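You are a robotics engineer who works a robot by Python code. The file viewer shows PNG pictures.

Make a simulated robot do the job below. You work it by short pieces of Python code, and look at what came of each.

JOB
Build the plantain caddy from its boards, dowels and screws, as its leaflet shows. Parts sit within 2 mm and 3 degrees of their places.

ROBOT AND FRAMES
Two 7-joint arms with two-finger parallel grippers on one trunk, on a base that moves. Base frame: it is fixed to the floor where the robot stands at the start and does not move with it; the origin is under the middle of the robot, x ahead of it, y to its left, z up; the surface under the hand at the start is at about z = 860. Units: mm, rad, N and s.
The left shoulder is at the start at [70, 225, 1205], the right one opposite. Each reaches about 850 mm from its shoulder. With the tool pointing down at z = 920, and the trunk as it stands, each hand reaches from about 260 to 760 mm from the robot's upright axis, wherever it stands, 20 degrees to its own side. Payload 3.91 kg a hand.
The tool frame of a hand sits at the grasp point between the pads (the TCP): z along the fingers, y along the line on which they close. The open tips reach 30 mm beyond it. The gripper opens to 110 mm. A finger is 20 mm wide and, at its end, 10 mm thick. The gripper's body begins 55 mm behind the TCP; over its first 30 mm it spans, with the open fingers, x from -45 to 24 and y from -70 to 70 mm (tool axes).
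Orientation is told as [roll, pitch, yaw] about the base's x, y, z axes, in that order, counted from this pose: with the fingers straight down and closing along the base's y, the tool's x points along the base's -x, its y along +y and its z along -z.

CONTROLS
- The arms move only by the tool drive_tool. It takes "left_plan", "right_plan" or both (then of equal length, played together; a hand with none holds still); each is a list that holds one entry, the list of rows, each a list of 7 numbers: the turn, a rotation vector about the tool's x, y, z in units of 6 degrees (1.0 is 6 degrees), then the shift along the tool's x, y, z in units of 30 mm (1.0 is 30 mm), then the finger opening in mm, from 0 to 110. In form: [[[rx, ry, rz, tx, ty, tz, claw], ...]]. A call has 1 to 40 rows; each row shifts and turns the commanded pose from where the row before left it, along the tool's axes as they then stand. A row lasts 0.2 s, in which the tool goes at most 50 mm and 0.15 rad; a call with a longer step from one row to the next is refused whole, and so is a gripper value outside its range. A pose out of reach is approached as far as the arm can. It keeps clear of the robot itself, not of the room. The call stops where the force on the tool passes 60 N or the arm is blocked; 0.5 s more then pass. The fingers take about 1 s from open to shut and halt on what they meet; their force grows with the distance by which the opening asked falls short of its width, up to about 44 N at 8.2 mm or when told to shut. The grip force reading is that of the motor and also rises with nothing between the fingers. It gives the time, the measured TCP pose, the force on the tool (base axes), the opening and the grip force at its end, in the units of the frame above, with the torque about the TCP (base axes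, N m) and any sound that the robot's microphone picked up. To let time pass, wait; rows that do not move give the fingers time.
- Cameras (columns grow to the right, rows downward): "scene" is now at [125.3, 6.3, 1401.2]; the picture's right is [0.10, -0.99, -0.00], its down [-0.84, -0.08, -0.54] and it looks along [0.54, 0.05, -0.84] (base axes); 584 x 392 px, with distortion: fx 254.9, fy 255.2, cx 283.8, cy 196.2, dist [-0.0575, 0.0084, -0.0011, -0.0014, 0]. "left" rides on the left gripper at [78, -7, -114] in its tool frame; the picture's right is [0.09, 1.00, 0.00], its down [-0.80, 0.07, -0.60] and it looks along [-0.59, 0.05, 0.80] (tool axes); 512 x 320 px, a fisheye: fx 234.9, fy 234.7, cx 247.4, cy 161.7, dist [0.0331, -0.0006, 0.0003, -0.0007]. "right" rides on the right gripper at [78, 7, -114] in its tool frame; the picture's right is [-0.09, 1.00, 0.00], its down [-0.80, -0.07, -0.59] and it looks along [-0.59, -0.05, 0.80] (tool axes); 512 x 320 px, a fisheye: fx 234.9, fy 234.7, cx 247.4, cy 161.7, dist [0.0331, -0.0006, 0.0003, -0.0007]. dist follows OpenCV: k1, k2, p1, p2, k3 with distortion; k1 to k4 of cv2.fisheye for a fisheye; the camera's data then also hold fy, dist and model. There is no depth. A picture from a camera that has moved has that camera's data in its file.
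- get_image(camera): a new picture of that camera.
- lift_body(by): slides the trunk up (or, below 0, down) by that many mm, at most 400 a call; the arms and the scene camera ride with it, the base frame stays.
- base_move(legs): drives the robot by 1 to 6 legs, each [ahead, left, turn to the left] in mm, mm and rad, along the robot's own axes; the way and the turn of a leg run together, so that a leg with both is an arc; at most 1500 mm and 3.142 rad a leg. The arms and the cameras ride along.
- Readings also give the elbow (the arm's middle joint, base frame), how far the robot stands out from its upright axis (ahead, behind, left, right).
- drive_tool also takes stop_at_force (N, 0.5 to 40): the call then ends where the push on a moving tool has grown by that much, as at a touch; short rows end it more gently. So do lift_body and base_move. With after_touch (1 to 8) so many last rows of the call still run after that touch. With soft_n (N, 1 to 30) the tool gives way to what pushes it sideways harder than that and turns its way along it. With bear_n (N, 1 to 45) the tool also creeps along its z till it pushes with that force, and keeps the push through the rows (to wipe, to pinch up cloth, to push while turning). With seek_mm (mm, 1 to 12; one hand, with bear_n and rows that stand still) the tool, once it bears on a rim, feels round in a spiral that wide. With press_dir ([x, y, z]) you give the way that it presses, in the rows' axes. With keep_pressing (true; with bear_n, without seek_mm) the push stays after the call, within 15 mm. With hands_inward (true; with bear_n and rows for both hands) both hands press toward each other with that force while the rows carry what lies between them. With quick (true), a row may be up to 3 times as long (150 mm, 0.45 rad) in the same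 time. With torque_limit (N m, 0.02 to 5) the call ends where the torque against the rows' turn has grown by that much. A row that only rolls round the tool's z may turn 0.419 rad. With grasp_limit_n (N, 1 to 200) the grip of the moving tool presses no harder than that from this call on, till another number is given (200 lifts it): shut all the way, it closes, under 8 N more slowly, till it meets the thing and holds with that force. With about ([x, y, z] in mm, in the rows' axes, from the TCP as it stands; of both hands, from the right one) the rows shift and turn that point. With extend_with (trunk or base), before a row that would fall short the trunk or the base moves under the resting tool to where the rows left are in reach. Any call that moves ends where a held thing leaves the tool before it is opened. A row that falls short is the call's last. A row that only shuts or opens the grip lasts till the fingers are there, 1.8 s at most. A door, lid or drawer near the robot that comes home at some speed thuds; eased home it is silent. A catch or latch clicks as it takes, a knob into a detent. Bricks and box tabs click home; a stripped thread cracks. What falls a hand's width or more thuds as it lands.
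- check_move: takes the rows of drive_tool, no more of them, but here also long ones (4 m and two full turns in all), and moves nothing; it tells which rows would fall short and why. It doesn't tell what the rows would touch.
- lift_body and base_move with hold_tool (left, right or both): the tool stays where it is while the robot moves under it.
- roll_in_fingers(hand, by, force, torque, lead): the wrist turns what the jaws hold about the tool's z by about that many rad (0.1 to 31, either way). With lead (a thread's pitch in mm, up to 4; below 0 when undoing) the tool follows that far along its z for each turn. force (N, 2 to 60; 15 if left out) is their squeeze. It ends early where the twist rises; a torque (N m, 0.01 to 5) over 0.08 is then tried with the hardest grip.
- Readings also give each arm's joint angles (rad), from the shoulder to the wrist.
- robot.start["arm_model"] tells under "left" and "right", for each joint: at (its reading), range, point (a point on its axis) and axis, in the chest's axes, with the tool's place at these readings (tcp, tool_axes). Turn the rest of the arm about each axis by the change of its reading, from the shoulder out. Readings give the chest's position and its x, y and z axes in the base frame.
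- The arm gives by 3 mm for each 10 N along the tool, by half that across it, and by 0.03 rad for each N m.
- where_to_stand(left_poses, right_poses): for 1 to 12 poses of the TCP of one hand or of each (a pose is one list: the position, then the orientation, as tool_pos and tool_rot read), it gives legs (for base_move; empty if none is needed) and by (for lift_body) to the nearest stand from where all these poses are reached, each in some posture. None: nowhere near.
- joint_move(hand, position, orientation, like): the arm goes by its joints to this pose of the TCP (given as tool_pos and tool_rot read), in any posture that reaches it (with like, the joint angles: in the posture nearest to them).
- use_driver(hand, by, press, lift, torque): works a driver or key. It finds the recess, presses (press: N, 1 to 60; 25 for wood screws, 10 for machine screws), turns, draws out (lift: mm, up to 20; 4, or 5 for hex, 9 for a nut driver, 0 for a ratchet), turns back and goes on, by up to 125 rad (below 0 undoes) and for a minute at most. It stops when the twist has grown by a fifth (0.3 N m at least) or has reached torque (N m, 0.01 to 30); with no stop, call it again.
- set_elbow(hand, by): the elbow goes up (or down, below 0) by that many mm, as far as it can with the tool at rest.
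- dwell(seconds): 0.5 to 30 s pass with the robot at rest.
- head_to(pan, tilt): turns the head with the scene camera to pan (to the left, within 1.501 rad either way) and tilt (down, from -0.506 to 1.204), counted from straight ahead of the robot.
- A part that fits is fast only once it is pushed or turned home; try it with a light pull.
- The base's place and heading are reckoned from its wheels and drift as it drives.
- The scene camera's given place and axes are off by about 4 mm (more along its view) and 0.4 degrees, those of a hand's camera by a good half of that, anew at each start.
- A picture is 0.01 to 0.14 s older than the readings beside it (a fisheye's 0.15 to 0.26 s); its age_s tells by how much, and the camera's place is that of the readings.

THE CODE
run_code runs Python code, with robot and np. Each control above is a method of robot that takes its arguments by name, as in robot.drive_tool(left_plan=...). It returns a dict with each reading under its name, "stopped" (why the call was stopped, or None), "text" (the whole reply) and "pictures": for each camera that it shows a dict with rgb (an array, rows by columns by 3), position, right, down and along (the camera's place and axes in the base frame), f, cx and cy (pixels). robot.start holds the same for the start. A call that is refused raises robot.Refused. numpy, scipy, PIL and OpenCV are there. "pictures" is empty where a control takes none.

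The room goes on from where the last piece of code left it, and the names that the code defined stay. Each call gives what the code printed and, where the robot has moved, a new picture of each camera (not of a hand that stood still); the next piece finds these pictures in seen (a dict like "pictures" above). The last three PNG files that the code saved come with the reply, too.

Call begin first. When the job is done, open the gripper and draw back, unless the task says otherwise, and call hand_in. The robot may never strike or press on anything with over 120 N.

Request:
begin()

```text
The code runs in /workdir/runs/start0.
clock: 0.0
left_tool_pos: [497.5, 120.8, 1110.7]
left_tool_rot: [0.0, 0.001, 0.003]
left_force: [0.4, 0.3, -0.4]
left_moment: [0.01, -0.01, 0.02]
left_gripper_width: 110.2
left_grasp_force: 0.0
left_joint angles: [2.265, 0.435, -1.986, 1.611, -1.461, 0.613, 2.649]
left_elbow: [290.9, 333.0, 1374.5]
right_tool_pos: [379.9, -228.1, 1105.5]
right_tool_rot: [0.001, 0.0, -0.001]
right_force: [0.0, 0.1, -0.4]
right_moment: [0.01, -0.01, -0.02]
right_gripper_width: 110.3
right_grasp_force: 0.1
right_joint angles: [-0.335, 2.351, 0.717, 2.203, -1.255, 0.705, 2.735]
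right_elbow: [159.6, -427.2, 1408.9]
trunk travel left (down, up): [-700.0, 240.0]
robot x, y, heading: [-0.4, -1.8, 0.001]
stands out: [548.0, 265.0, 410.0, 507.0]
chest position: [3.1, -1.2, 1204.2]
chest axes: [[1.0, 0.0, -0.0037], [0.0, 1.0, 0.0006], [0.0037, -0.0006, 1.0]]
head pan, tilt: [0.099, 0.998]
at 0 s; pictures: scene, right, left
```

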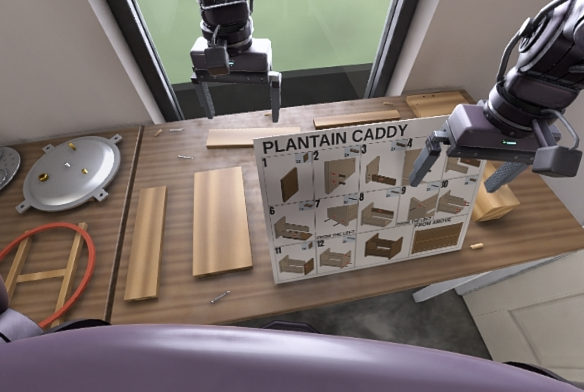

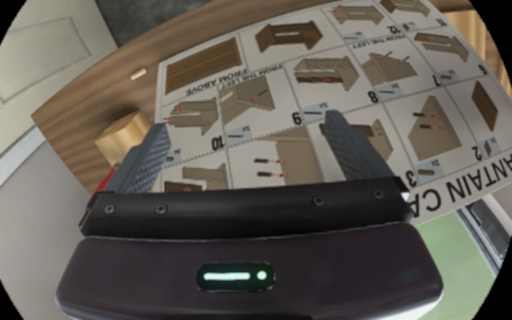

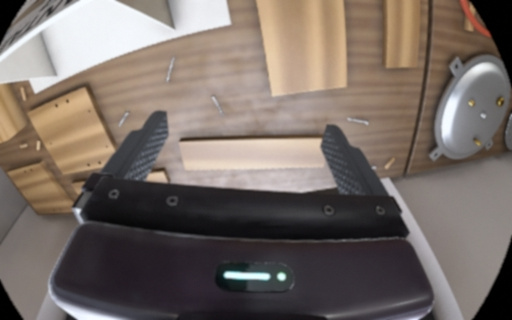

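```python
import numpy as np, cv2, os, time
from PIL import Image
print(os.getcwd())
s=robot.start
print(s.keys())
print(s['arm_model'])
for k,v in s['pictures'].items():
    print(k,{a:(b if a!='rgb' else b.shape) for a,b in v.items()})
def save(p,name,sc=2,crop=None):
    im=p['rgb'] if isinstance(p,dict) else p
    if crop: im=im[crop[1]:crop[3],crop[0]:crop[2]]
    im=cv2.resize(np.ascontiguousarray(im),None,fx=sc,fy=sc,interpolation=cv2.INTER_CUBIC)
    Image.fromarray(im).save(name)
save(s['pictures']['scene'],'a.png',5,(240,100,500,300))
save(s['pictures']['scene'],'b.png',2.5)
```

```text
/workdir/runs/start0
dict_keys(['stopped', 'text', 'clock', 'left_tool_pos', 'left_tool_rot', 'left_force', 'left_moment', 'left_gripper_width', 'left_grasp_force', 'left_joint angles', 'left_elbow', 'right_tool_pos', 'right_tool_rot', 'right_force', 'right_moment', 'right_gripper_width', 'right_grasp_force', 'right_joint angles', 'right_elbow', 'trunk travel left (down, up)', 'robot x, y, heading', 'stands out', 'chest position', 'chest axes', 'head pan, tilt', 'pictures', 'arm_model'])
{'left': {'at': [2.26526, 0.43476, -1.98688, 1.61181, -1.46136, 0.61296, 2.64906], 'range': [[-1.15192, 2.96706], [-0.40143, 2.56563], [-2.56563, 2.56563], [0.03491, 2.51327], [-1.46608, 1.46608], [-2.00713, 2.00713], [-3.00197, 3.00197]], 'point': [[65.5, 155.7, 0.3], [65.5, 225.7, 0.3], [128.1, 263.6, 52.8], [285.1, 335.5, 173.9], [449.3, 102.1, 161.1], [487.7, 122.5, 100.0], [488.1, 122.4, 45.0]], 'axis': [[0.0, -1.0, 0.0006], [-0.6428, 0.0004, 0.7661], [-0.6948, -0.4215, -0.5827], [0.4575, 0.3662, -0.8103], [-0.717, -0.3871, -0.5797], [-0.4728, 0.8812, -0.0036], [-0.0065, 0.0006, 1.0]], 'slides': [False, False, False, False, False, False, False], 'tcp': [489.0, 122.4, -90.0], 'tool_axes': [[-1.0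, 0.0, -0.0065], [0.0, 1.0, -0.0006], [0.0065, -0.0006, -1.0]]}, 'right': {'at': [-0.33563, 2.35009, 0.71803, 2.20208, -1.25472, 0.70494, 2.73511], 'range': [[-1.15192, 2.96706], [-0.40143, 2.56563], [-2.56563, 2.56563], [0.03491, 2.51327], [-1.46608, 1.46608], [-2.00713, 2.00713], [-3.00197, 3.00197]], 'point': [[65.5, -154.3, 0.5], [65.5, -224.3, 0.6], [86.1, -288.3, 60.4], [151.5, -428.3, 204.0], [325.8, -208.4, 150.4], [370.8, -227.7, 93.6], [371.2, -227.7, 38.6]], 'axis': [[0.0, -1.0, 0.0006], [-0.9454, 0.0002, 0.3259], [0.2291, -0.711, 0.6649], [-0.4473, 0.5298, 0.7206], [0.6952, -0.301, 0.6528], [0.3958, 0.9183, 0.0019], [0.0066, -0.0007, -1.0]], 'slides': [False, False, False, False, False, False, False], 'tcp': [372.1, -227.8, -96.4], 'tool_axes': [[-1.0, 0.0005, -0.0066], [0.0005, 1.0, -0.0007], [0.0066, -0.0007, -1.0]]}}
scene {'position': array([ 125.3,    6.3, 1401.2]), 'right': array([ 1.001e-01, -9.950e-01, -9.000e-04]), 'down': array([-0.8384, -0.0838, -0.5385]), 'along': array([ 0.5357,  0.0547, -0.8426]), 'f': 254.9, 'cx': 283.8, 'cy': 196.2, 'fy': 255.2, 'dist': array([-0.0575,  0.0084, -0.0011, -0.0014,  0.    ]), 'model': 'radial', 'age_s': 0.039, 'rgb': (392, 584, 3)}
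right {'position': array([ 302.9, -221.7, 1219.3]), 'right': array([0.09 , 0.996, 0.001]), 'down': array([ 0.8016, -0.0731,  0.5934]), 'along': array([ 0.591 , -0.0525, -0.8049]), 'f': 234.9, 'cx': 247.4, 'cy': 161.7, 'fy': 234.7, 'dist': array([ 0.0331, -0.0006,  0.0003, -0.0007]), 'model': 'fisheye', 'age_s': 0.25, 'rgb': (320, 512, 3)}
left {'position': array([ 420.7,  114.8, 1224.3]), 'right': array([-8.810e-02,  9.961e-01,  8.000e-04]), 'down': array([0.8012, 0.0703, 0.5943]), 'along': array([ 0.5919,  0.053 , -0.8043]), 'f': 234.9, 'cx': 247.4, 'cy': 161.7, 'fy': 234.7, 'dist': array([ 0.0331, -0.0006,  0.0003, -0.0007]), 'model': 'fisheye', 'age_s': 0.187, 'rgb': (320, 512, 3)}
at 0 s; pictures: a.png, b.png
```

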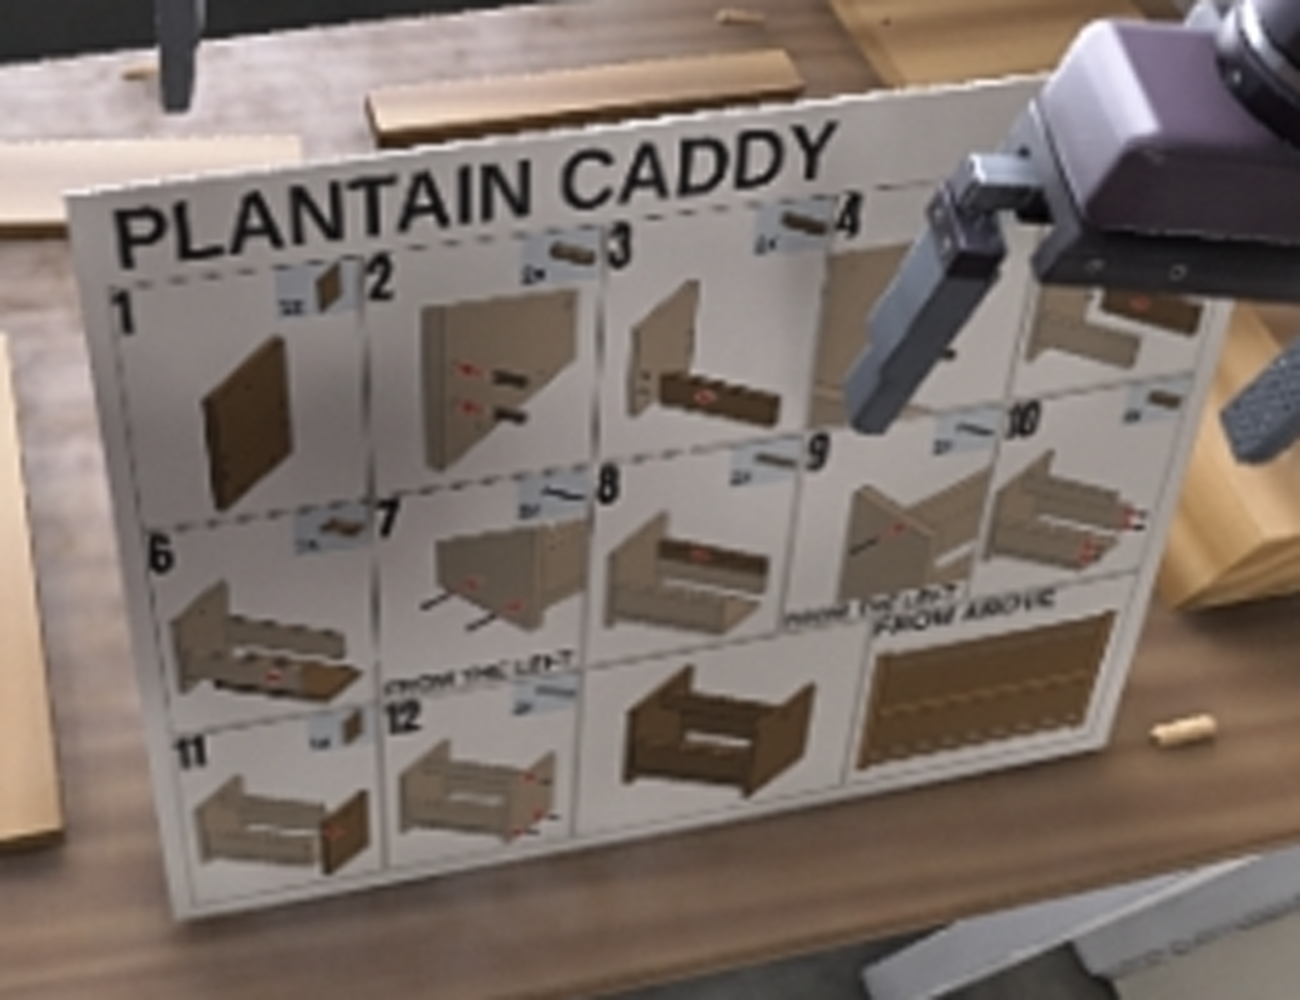

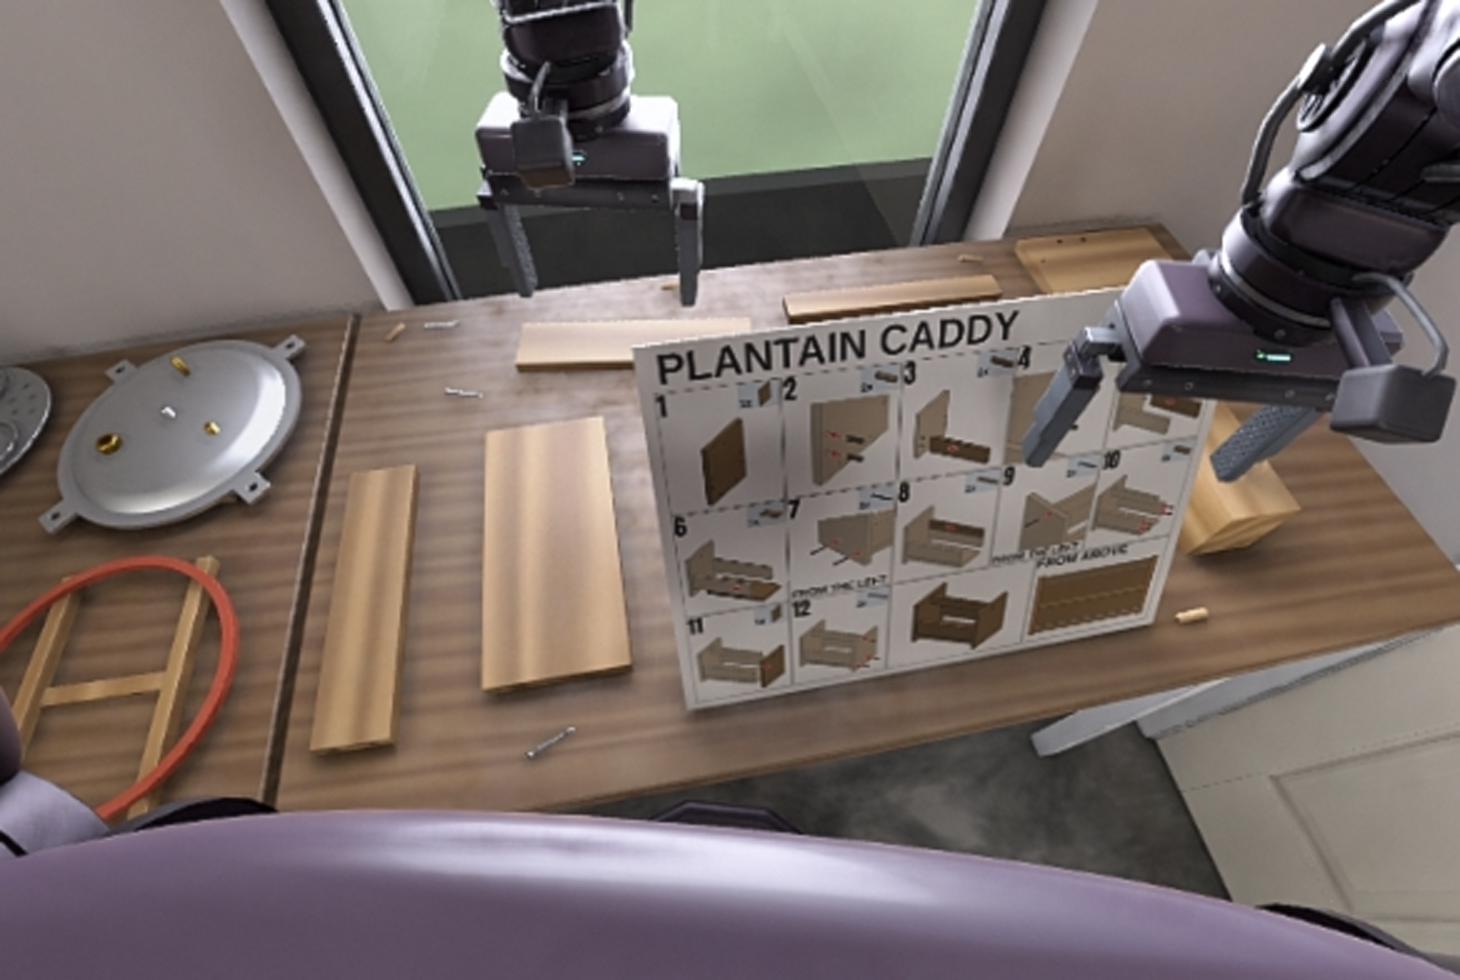

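```python
lib = r'''
import numpy as np, cv2, os, time, pickle
from PIL import Image
from scipy.spatial.transform import Rotation as Rot, Slerp
from scipy.optimize import least_squares
np.set_printoptions(precision=2,suppress=True,linewidth=160)
R0=np.diag([-1.,1,-1])
A=lambda *x: np.array(x if len(x)>1 else x[0],float)
def unit(v):
    v=np.array(v,float); return v/np.linalg.norm(v)
def rpy2R(r): return Rot.from_euler('xyz',r).as_matrix()@R0
def R2rpy(R): return Rot.from_matrix(R@R0.T).as_euler('xyz')
def RV(v): return Rot.from_rotvec(np.array(v,float)).as_matrix()
def Rz(d): return RV([0,0,np.radians(d)])
def Ry(d): return RV([0,np.radians(d),0])
def Rx(d): return RV([np.radians(d),0,0])
def Rzy(z,y):
    z=unit(z); y=np.array(y,float); y=unit(y-z*(y@z)); return np.c_[np.cross(y,z),y,z]
def Rzx(z,x):
    z=unit(z); x=np.array(x,float); x=unit(x-z*(x@z)); return np.c_[x,np.cross(z,x),z]
def camR(p):
    M=np.c_[p['right'],p['down'],p['along']]
    U,S_,V=np.linalg.svd(M); return U@V
def Kof(p): return np.array([[p['f'],0,p['cx']],[0,p['fy'],p['cy']],[0,0,1.]])
def ray(p,uv):
    uv=np.array(uv,float).reshape(-1,1,2)
    if p['model']=='fisheye':
        x=(uv[:,0,0]-p['cx'])/p['f']; y=(uv[:,0,1]-p['cy'])/p['fy']; td=np.hypot(x,y)+1e-12; t=td.copy(); k=p['dist']
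        for i in range(12): t=td/(1+k[0]*t**2+k[1]*t**4+k[2]*t**6+k[3]*t**8)
        d=np.c_[np.sin(t)*x/td,np.sin(t)*y/td,np.cos(t)]
    else:
        n=cv2.undistortPointsIter(uv,Kof(p),np.array(p['dist']),None,None,(3,50,1e-9))[:,0]
        d=np.c_[n,np.ones(len(n))]; d/=np.linalg.norm(d,axis=1)[:,None]
    return d@camR(p).T
def proj(p,P):
    P=np.array(P,float).reshape(-1,3); c=(P-p['position'])@camR(p); k=p['dist']
    if p['model']=='fisheye':
        r=np.hypot(c[:,0],c[:,1])+1e-12; t=np.arctan2(r,c[:,2]); td=t*(1+k[0]*t**2+k[1]*t**4+k[2]*t**6+k[3]*t**8)
        x=td*c[:,0]/r; y=td*c[:,1]/r
    else:
        z=np.maximum(c[:,2],1e-3); a=c[:,0]/z; b=c[:,1]/z; r2=a*a+b*b; g=1+k[0]*r2+k[1]*r2**2+k[4]*r2**3
        x=a*g+2*k[2]*a*b+k[3]*(r2+2*a*a); y=b*g+k[2]*(r2+2*b*b)+2*k[3]*a*b
    return np.c_[x*p['f']+p['cx'],y*p['fy']+p['cy']]
def onz(p,uv,z=860):
    d=ray(p,uv); t=(z-p['position'][2])/d[:,2]; return p['position']+d*t[:,None]
def onplane(p,uv,o,n):
    d=ray(p,uv); n=np.array(n,float); t=((np.array(o)-p['position'])@n)/(d@n); return p['position']+d*t[:,None]
def tri(obs):
    M=np.zeros((3,3)); b=np.zeros(3)
    for p,uv in obs:
        d=ray(p,uv)[0]; Q=np.eye(3)-np.outer(d,d); M+=Q; b+=Q@p['position']
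    X=np.linalg.solve(M,b)
    return X,[float(np.round(np.linalg.norm(proj(p,X)[0]-uv),2)) for p,uv in obs]
def save(p,name,sc=2,crop=None,rot=False,gain=1):
    im=p['rgb'] if isinstance(p,dict) else p
    if crop: im=im[crop[1]:crop[3],crop[0]:crop[2]]
    im=cv2.resize(np.ascontiguousarray(im),None,fx=sc,fy=sc,interpolation=cv2.INTER_CUBIC)
    if rot: im=im[::-1,::-1]
    if gain!=1: im=np.clip(im.astype(float)*gain,0,255).astype(np.uint8)
    Image.fromarray(np.ascontiguousarray(im)).save(name)
def rect(p,o,ex,ey,w,h,ppm):
    """resample picture on plane: pixel (i,j) = o+ex*i/ppm+ey*j/ppm"""
    W=int(w*ppm);H=int(h*ppm)
    i,j=np.meshgrid(np.arange(W),np.arange(H))
    P=np.array(o,float)+np.outer(i.ravel()/ppm,ex)+np.outer(j.ravel()/ppm,ey)
    uv=proj(p,P).astype(np.float32)
    c=(P-p['position'])@camR(p); uv[c[:,2]<0.15*np.linalg.norm(c,axis=1)]=-10
    return cv2.remap(p['rgb'],uv[:,0].reshape(H,W),uv[:,1].reshape(H,W),cv2.INTER_CUBIC)
def top(p,x0,x1,y0,y1,z=860,ppm=2,grid=50,name=None,gain=1,marks=None):
    """top view, x up, y to the left"""
    im=rect(p,[x1,y1,z],[0,-1,0],[-1,0,0],y1-y0,x1-x0,ppm)
    if gain!=1: im=np.clip(im.astype(float)*gain,0,255).astype(np.uint8)
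    if grid:
        ov=im.copy()
        for x in np.arange(np.ceil(x0/grid)*grid,x1+.1,grid):
            r=int(round((x1-x)*ppm)); cv2.line(ov,(0,r),(im.shape[1],r),(0,255,255),1)
        for y in np.arange(np.ceil(y0/grid)*grid,y1+.1,grid):
            c=int(round((y1-y)*ppm)); cv2.line(ov,(c,0),(c,im.shape[0]),(0,255,255),1)
        im=cv2.addWeighted(ov,.25,im,.75,0)
        for x in np.arange(np.ceil(x0/grid)*grid,x1+.1,grid):
            r=int(round((x1-x)*ppm)); cv2.putText(im,'%d'%x,(2,r-2),0,.42,(255,255,0),1,cv2.LINE_AA)
        for y in np.arange(np.ceil(y0/grid)*grid,y1+.1,grid):
            c=int(round((y1-y)*ppm)); cv2.putText(im,'%d'%y,(c+2,12),0,.42,(255,255,0),1,cv2.LINE_AA)
    if marks is not None:
        for m in marks: cv2.drawMarker(im,(int(round((y1-m[1])*ppm)),int(round((x1-m[0])*ppm))),(255,0,0),cv2.MARKER_CROSS,9,1)
    if name: Image.fromarray(im).save(name)
    return im
'''
open('lib.py','w').write(lib); exec(lib)
S=robot.start['pictures']['scene']
for n,uv in dict(lbl=(275,284),lbr=(461,250),tnl=(112,324),tnr=(583,249),tfl=(143,126),tfr=(462,89)).items(): print(n,onz(S,uv))
Rr=robot.start['pictures']['right']; Lf=robot.start['pictures']['left']
print(ray(S,(253,139)),ray(S,(487,115)))
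top(S,100,900,-800,700,name='a.png',ppm=1)
top(Lf,100,900,-800,700,name='b.png',ppm=1)
```

```text
lbl [[252.28  37.87 860.  ]]
lbr [[ 364.38 -376.23  860.  ]]
tnl [[139.03 347.1  860.  ]]
tnr [[ 390.79 -684.14  860.  ]]
tfl [[684.43 505.74 860.  ]]
tfr [[ 991.51 -556.6   860.  ]]
[[ 0.69  0.19 -0.7 ]] [[ 0.67 -0.56 -0.49]]
at 0 s; pictures: a.png, b.png
```

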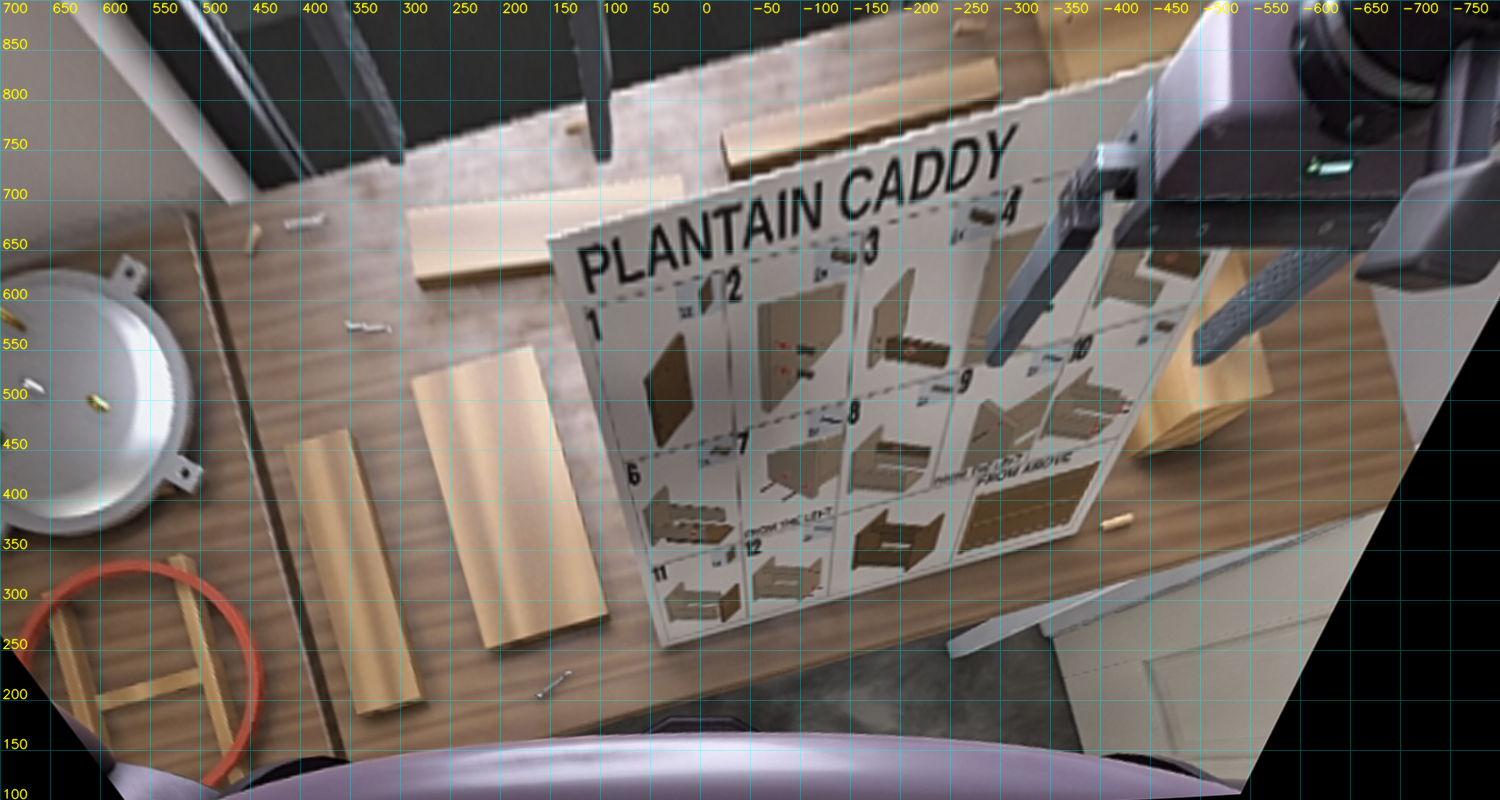

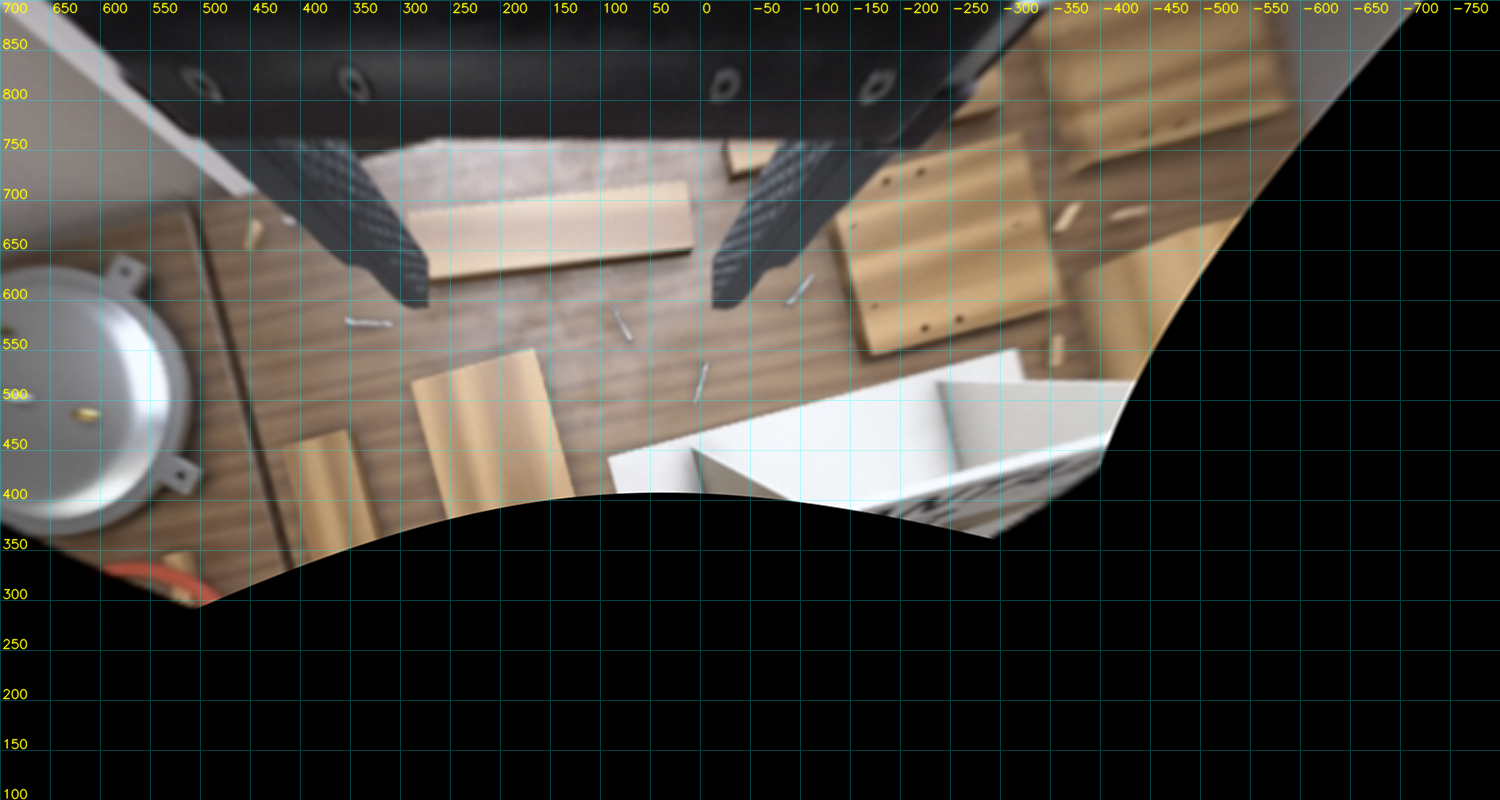

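```python
lib2 = r'''
ST={}
def upd(r):
    for k,v in r.items():
        if k not in('pictures',): ST[k]=v
    return r
def P(h): return np.array(ST[h+'_tool_pos'],float)
def RR(h): return rpy2R(ST[h+'_tool_rot'])
def F(h): return np.array(ST[h+'_force'],float)
CL={'left':110,'right':110}
def st(h=None):
    for hh in ([h] if h else ['left','right']):
        print(hh,'p',P(hh),'rpy',np.round(np.degrees(ST[hh+'_tool_rot']),1),'F',F(hh),'M',ST[hh+'_moment'],'w',ST[hh+'_gripper_width'],'g',ST[hh+'_grasp_force'],'q',np.array(ST[hh+'_joint angles']),'stop:',ST.get('stopped'))
SHIFT_BEFORE=True
def mkrows(p0,Ra,p1,Rb,claw,step=40,rstep=0.12,n=None):
    rv=Rot.from_matrix(Ra.T@Rb).as_rotvec(); d=np.array(p1,float)-p0
    if n is None: n=int(max(1,np.ceil(np.linalg.norm(d)/step),np.ceil(np.linalg.norm(rv)/rstep)))
    rows=[]; R=Ra.copy()
    for i in range(n):
        Rn=R@RV(rv/n)
        t=(R if SHIFT_BEFORE else Rn).T@d/n
        rows.append([float(x) for x in list(np.degrees(rv/n)/6)+list(t/30)+[claw]]); R=Rn
    return rows
def drive(h,rows,**kw):
    for i in range(0,len(rows),40):
        r=upd(robot.drive_tool(**{h+'_plan':[rows[i:i+40]]},**kw))
        if r['stopped']: print('STOP',h,r['stopped']); break
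    CL[h]=rows[-1][6]
    return r
def go(h,p=None,R=None,claw=None,step=40,rstep=0.12,hold=0,**kw):
    p=P(h) if p is None else np.array(p,float); R=RR(h) if R is None else R
    c=CL[h] if claw is None else claw
    rows=mkrows(P(h),RR(h),p,R,c,step,rstep)+[[0,0,0,0,0,0,c]]*hold
    return drive(h,rows,**kw)
def rel(h,d,claw=None,step=40,hold=0,**kw):
    c=CL[h] if claw is None else claw
    rows=mkrows(P(h),RR(h),P(h)+np.array(d,float),RR(h),c,step)+[[0,0,0,0,0,0,c]]*hold
    return drive(h,rows,**kw)
def grip(h,w,n=1,**kw): return drive(h,[[0,0,0,0,0,0,w]]*n,**kw)
def chk(h,p,R):
    rows=mkrows(P(h),RR(h),p,R,CL[h],n=10)
    r=robot.check_move(**{h+'_plan':[rows]}); return r['text']
def jm(h,p,R,like=None):
    kw={} if like is None else dict(like=[float(x) for x in like])
    r=upd(robot.joint_move(hand=h,position=[float(x) for x in p],orientation=[float(x) for x in R2rpy(R)],**kw))
    if r['stopped']: print('STOP',r['stopped'])
    return r
def pic(c):
    r=robot.get_image(camera=c); return r['pictures'][c]
def head(p,t): return upd(robot.head_to(pan=p,tilt=t))
'''
open('lib2.py','w').write(lib2); exec(lib2)
upd(robot.start)
r=upd(robot.lift_body(by=200)); print(r['text'])
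r=head(-0.25,0.95)
S1=pic('scene'); save(S1,'a.png',2.5)
```

```text
clock: 3.0
left_tool_pos: [497.0, 122.6, 1310.3]
left_tool_rot: [0.001, 0.001, 0.003]
left_force: [-0.1, 0.0, 0.5]
left_moment: [0.01, 0.01, 0.05]
left_gripper_width: 110.2
left_grasp_force: 0.0
left_joint angles: [2.265, 0.435, -1.986, 1.609, -1.466, 0.614, 2.646]
left_elbow: [288.6, 332.2, 1574.0]
right_tool_pos: [379.9, -229.0, 1304.6]
right_tool_rot: [0.002, 0.002, -0.001]
right_force: [0.2, -0.1, -0.5]
right_moment: [0.0, -0.01, -0.03]
right_gripper_width: 110.3
right_grasp_force: 0.0
right_joint angles: [-0.332, 2.349, 0.717, 2.203, -1.257, 0.709, 2.735]
right_elbow: [156.8, -427.7, 1607.6]
trunk travel left (down, up): [-900.0, 40.0]
robot x, y, heading: [-0.4, -1.8, 0.001]
stands out: [550.0, 265.0, 409.0, 508.0]
chest position: [5.9, -1.3, 1403.5]
chest axes: [[1.0, 0.0, -0.0039], [0.0, 1.0, 0.0006], [0.0039, -0.0006, 1.0]]
head pan, tilt: [0.099, 0.998]
at 4 s; pictures: scene, right, left, a.png
```

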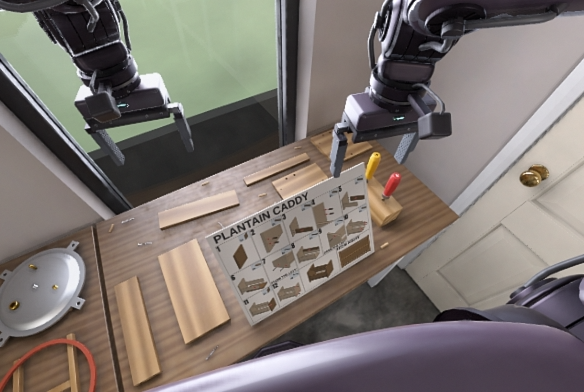

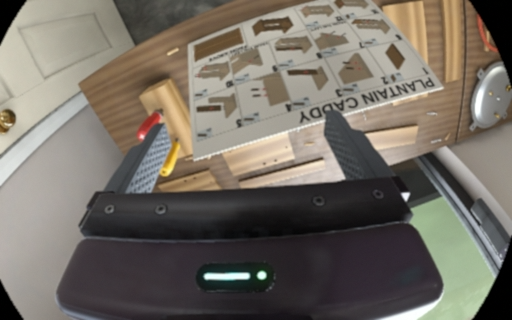

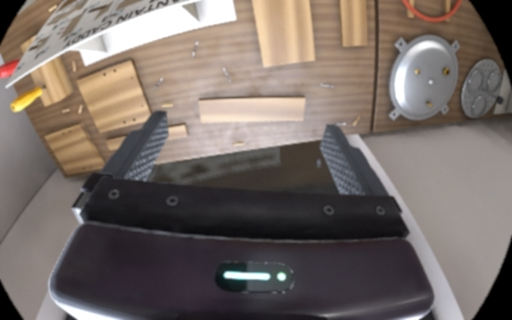

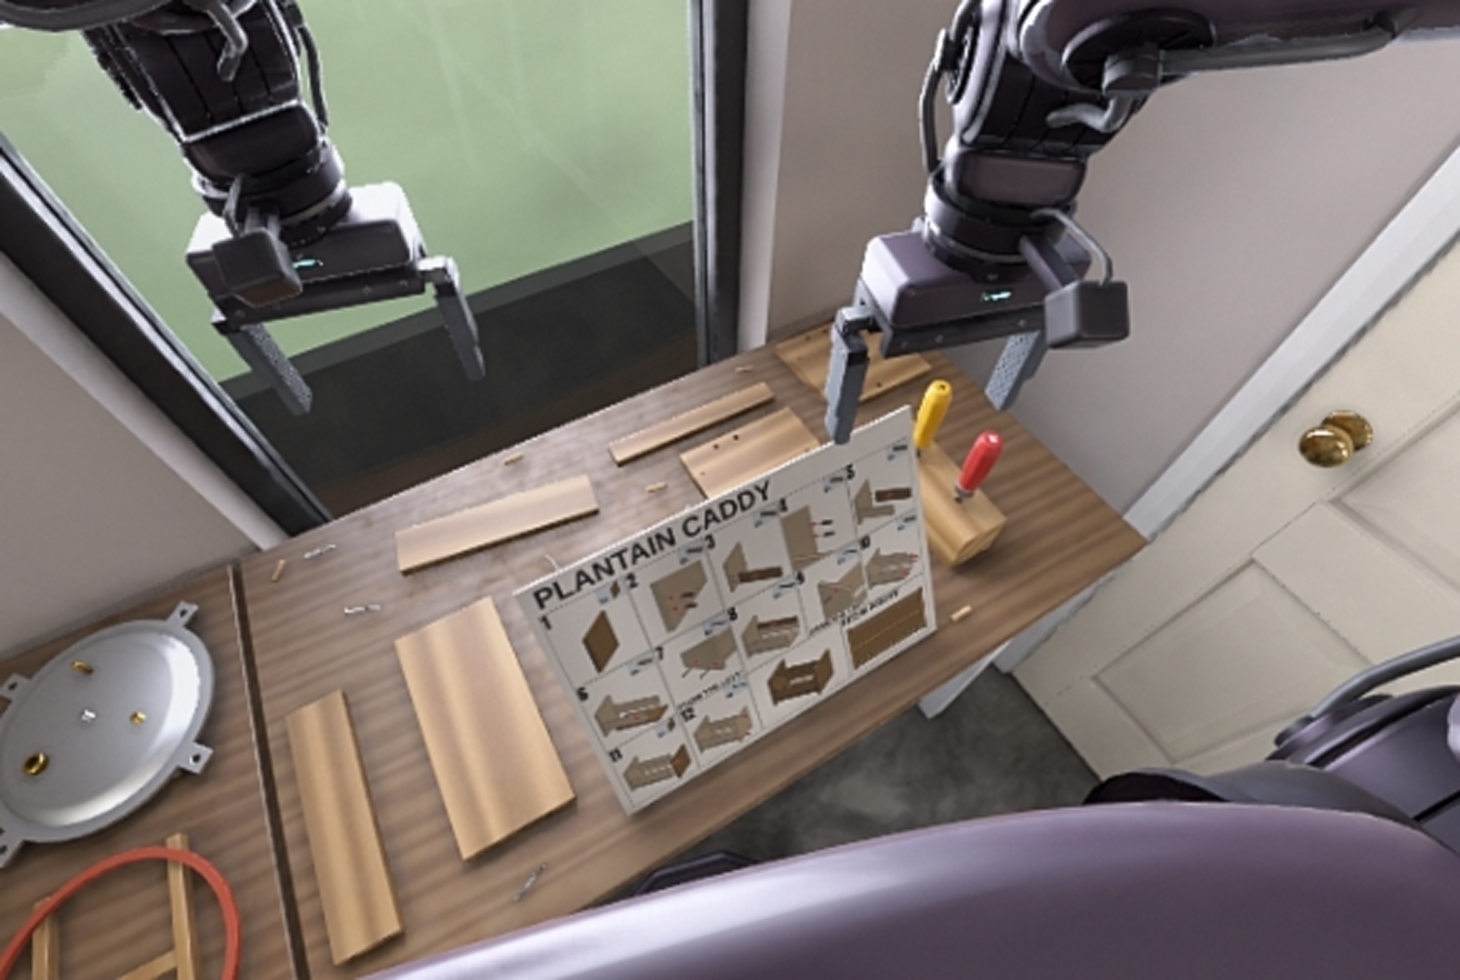

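```python
tl,e1=tri([(S,(253.3,139)),(S1,(514/2.5,594/2.5))])
bl,e2=tri([(S,(275,284)),(S1,(631/2.5,815/2.5))])
br,e3=tri([(S,(461,250)),(S1,(936/2.5,630/2.5))])
print(tl,e1,bl,e2,br,e3)
ims=[]
for p,t in [(1.45,0.7),(-1.45,0.7),(0.7,0.9),(0.25,0.2)]:
    head(p,t); ims.append(pic('scene')['rgb'])
save(np.vstack([np.hstack(ims[:2]),np.hstack(ims[2:])]),'a.png',1.3)
head(0,1.0)
```

```text
[ 388.85   77.88 1134.18] [0.15, 0.11] [242.79  34.12 898.94] [0.78, 0.6] [ 354.27 -360.92  881.96] [0.23, 0.16]
at 15 s; pictures: scene, a.png
```

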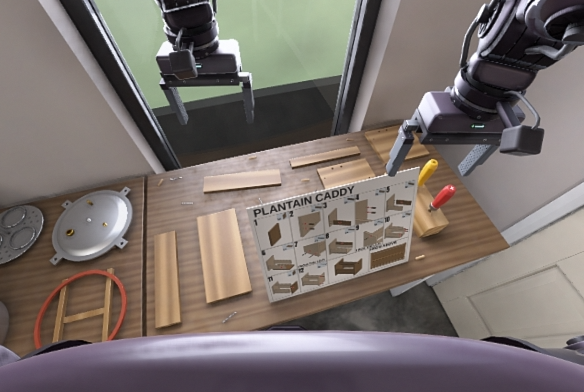

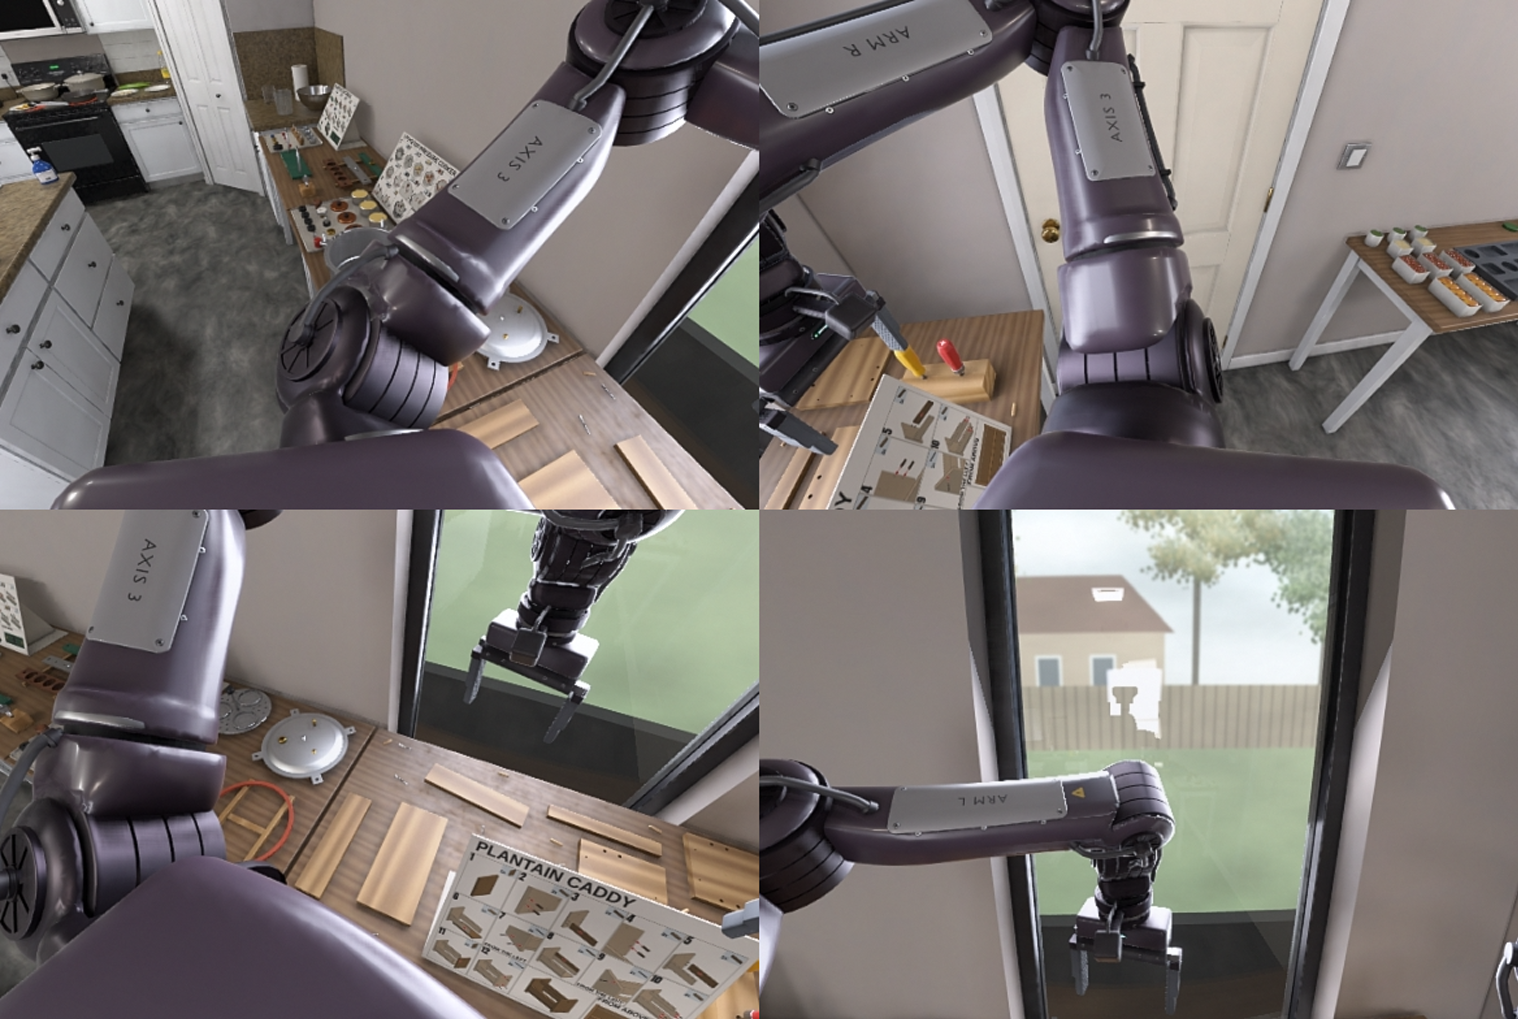

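```python
head(1.5,0.75); Sa=pic('scene'); head(-1.5,0.75); Sb=pic('scene'); head(0,1.0); S2=pic('scene')
a=top(Sa,-1800,1200,0,2500,z=0,ppm=0.3,grid=250); b=top(Sb,-1800,1200,-2500,0,z=0,ppm=0.3,grid=250)
Image.fromarray(np.hstack([a,b])).save('a.png')
save(Sa,'b.png',2)
```

```text
at 22 s; pictures: scene, a.png, b.png
```

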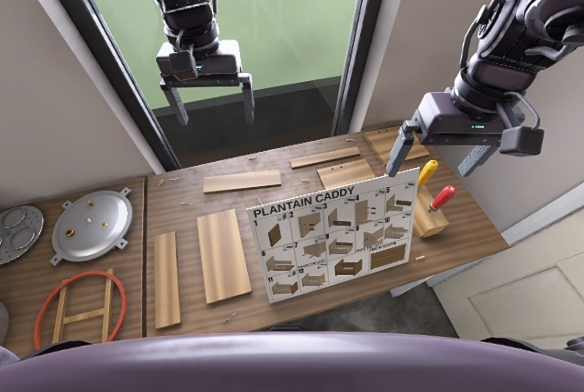

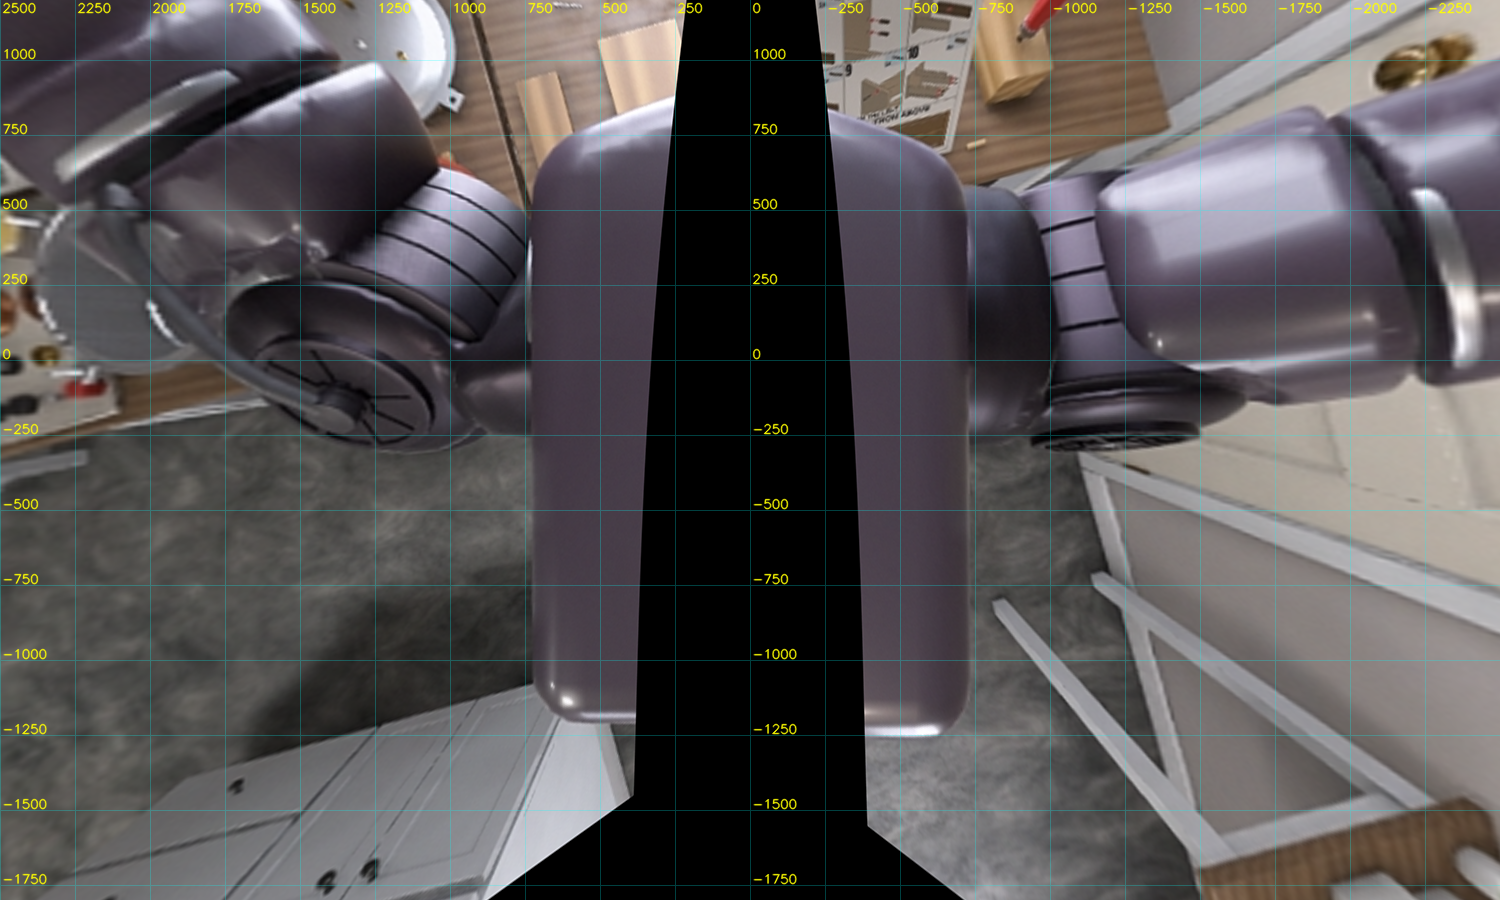

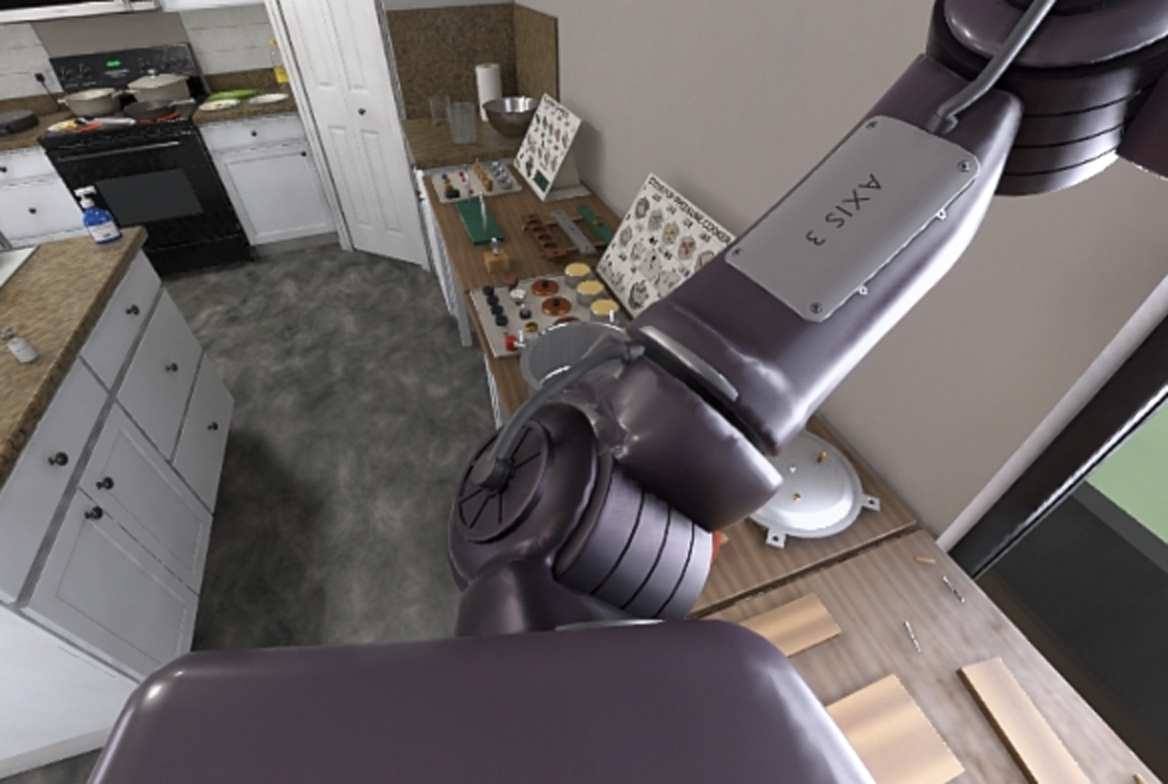

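```python
r=upd(robot.base_move(legs=[[-220,0,0],[0,0,0.262]])); print(r['text'])
Rt=Rz(15); U=Rt[:,0]; V=Rt[:,1]; Z=A(0,0,1)
n_l=-0.866*U+0.5*Z; up_l=0.5*U+0.866*Z
tl0=A(389,78,1134)
def lp(a,b): return tl0-V*a-up_l*b
Rv=Rt@Ry(-45)@R0
CAM={'right':A(78,7,-114),'left':A(78,-7,-114)}
for a,b in [(210,150),(100,90),(330,90),(100,230),(330,230)]:
    c=lp(a,b)+n_l*220; p=c-Rv@CAM['right']; print(p, (p+30*Rv[:,2]-tl0)@n_l, chk('right',p,Rv))
```

```text
clock: 24.9
left_tool_pos: [229.7, 245.3, 1310.7]
left_tool_rot: [0.001, 0.001, 0.259]
left_force: [-0.4, 0.1, 0.3]
left_moment: [0.01, -0.04, -0.01]
left_gripper_width: 110.2
left_grasp_force: 0.0
left_joint angles: [2.267, 0.435, -1.984, 1.609, -1.466, 0.614, 2.646]
left_elbow: [-25.9, 398.3, 1577.1]
right_tool_pos: [205.2, -123.5, 1305.7]
right_tool_rot: [0.0, 0.001, 0.259]
right_force: [0.7, -0.3, -0.3]
right_moment: [0.0, -0.03, -0.02]
right_gripper_width: 110.3
right_grasp_force: 0.2
right_joint angles: [-0.332, 2.351, 0.717, 2.201, -1.257, 0.71, 2.733]
right_elbow: [38.2, -375.1, 1608.4]
trunk travel left (down, up): [-899.0, 41.0]
robot x, y, heading: [-220.0, 1.7, 0.257]
stands out: [549.0, 265.0, 410.0, 507.0]
chest position: [-215.3, 1.3, 1403.0]
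chest axes: [[0.9669, 0.2551, -0.0037], [-0.2551, 0.9669, 0.0002], [0.0036, 0.0008, 1.0]]
head pan, tilt: [-0.002, 0.998]
[ 319.83 -165.19 1088.64] 60.71310332416783 every row is in reach
[ 320.34  -51.17 1140.6 ] 60.713103324167804 every row is in reach
[ 379.87 -273.34 1140.6 ] 60.713103324167776 every row is in reach
[ 252.72  -69.29 1019.36] 60.713103324167804 right hand would fall short: row 10 (row 10: joint 1, 2 at its end (1 is at the shoulder); short by 25.0 mm and 0.07 rad; another posture of the arm reaches the last pose; with extend_with the robot looks for a place from which the rows are in reach)
[ 312.25 -291.45 1019.36] 60.713103324167776 every row is in reach
at 25 s; pictures: scene, right, left
```

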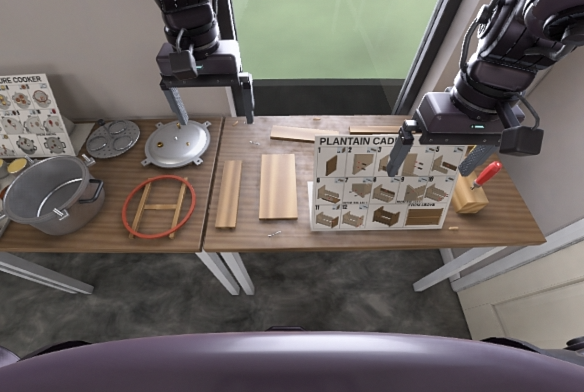

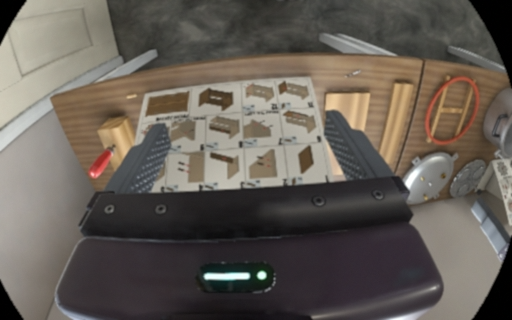

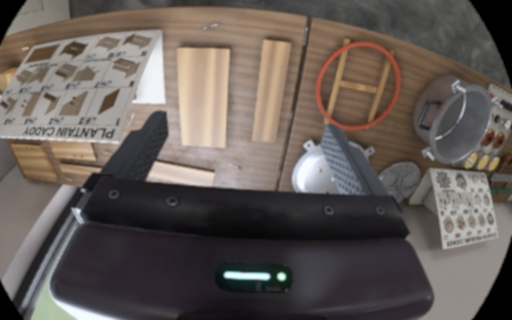

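```python
S3=seen['scene']; R3=seen['right']; L3=seen['left']
c=lp(210,150)+n_l*290; p=c-Rv@CAM['right']; print(p)
r=go('right',p,Rv); st('right'); print(P('right')-p, Rot.from_matrix(Rv.T@RR('right')).as_rotvec())
R4=pic('right'); save(R4,'a.png',3,rot=True)
```

```text
[ 261.28 -180.88 1123.64]
right p [ 259.  -183.8 1123.5] rpy [  0.3 -44.9  14.6] F [-0.2 -0.5  0.1] M [-0.01, 0.0, 0.01] w 110.3 g 0.1 q [-0.7   1.03  0.42  2.44 -0.73 -0.78  1.57] stop: None
[-2.28 -2.92 -0.14] [-0.    0.    0.01]
at 28 s; pictures: scene, right, a.png
```

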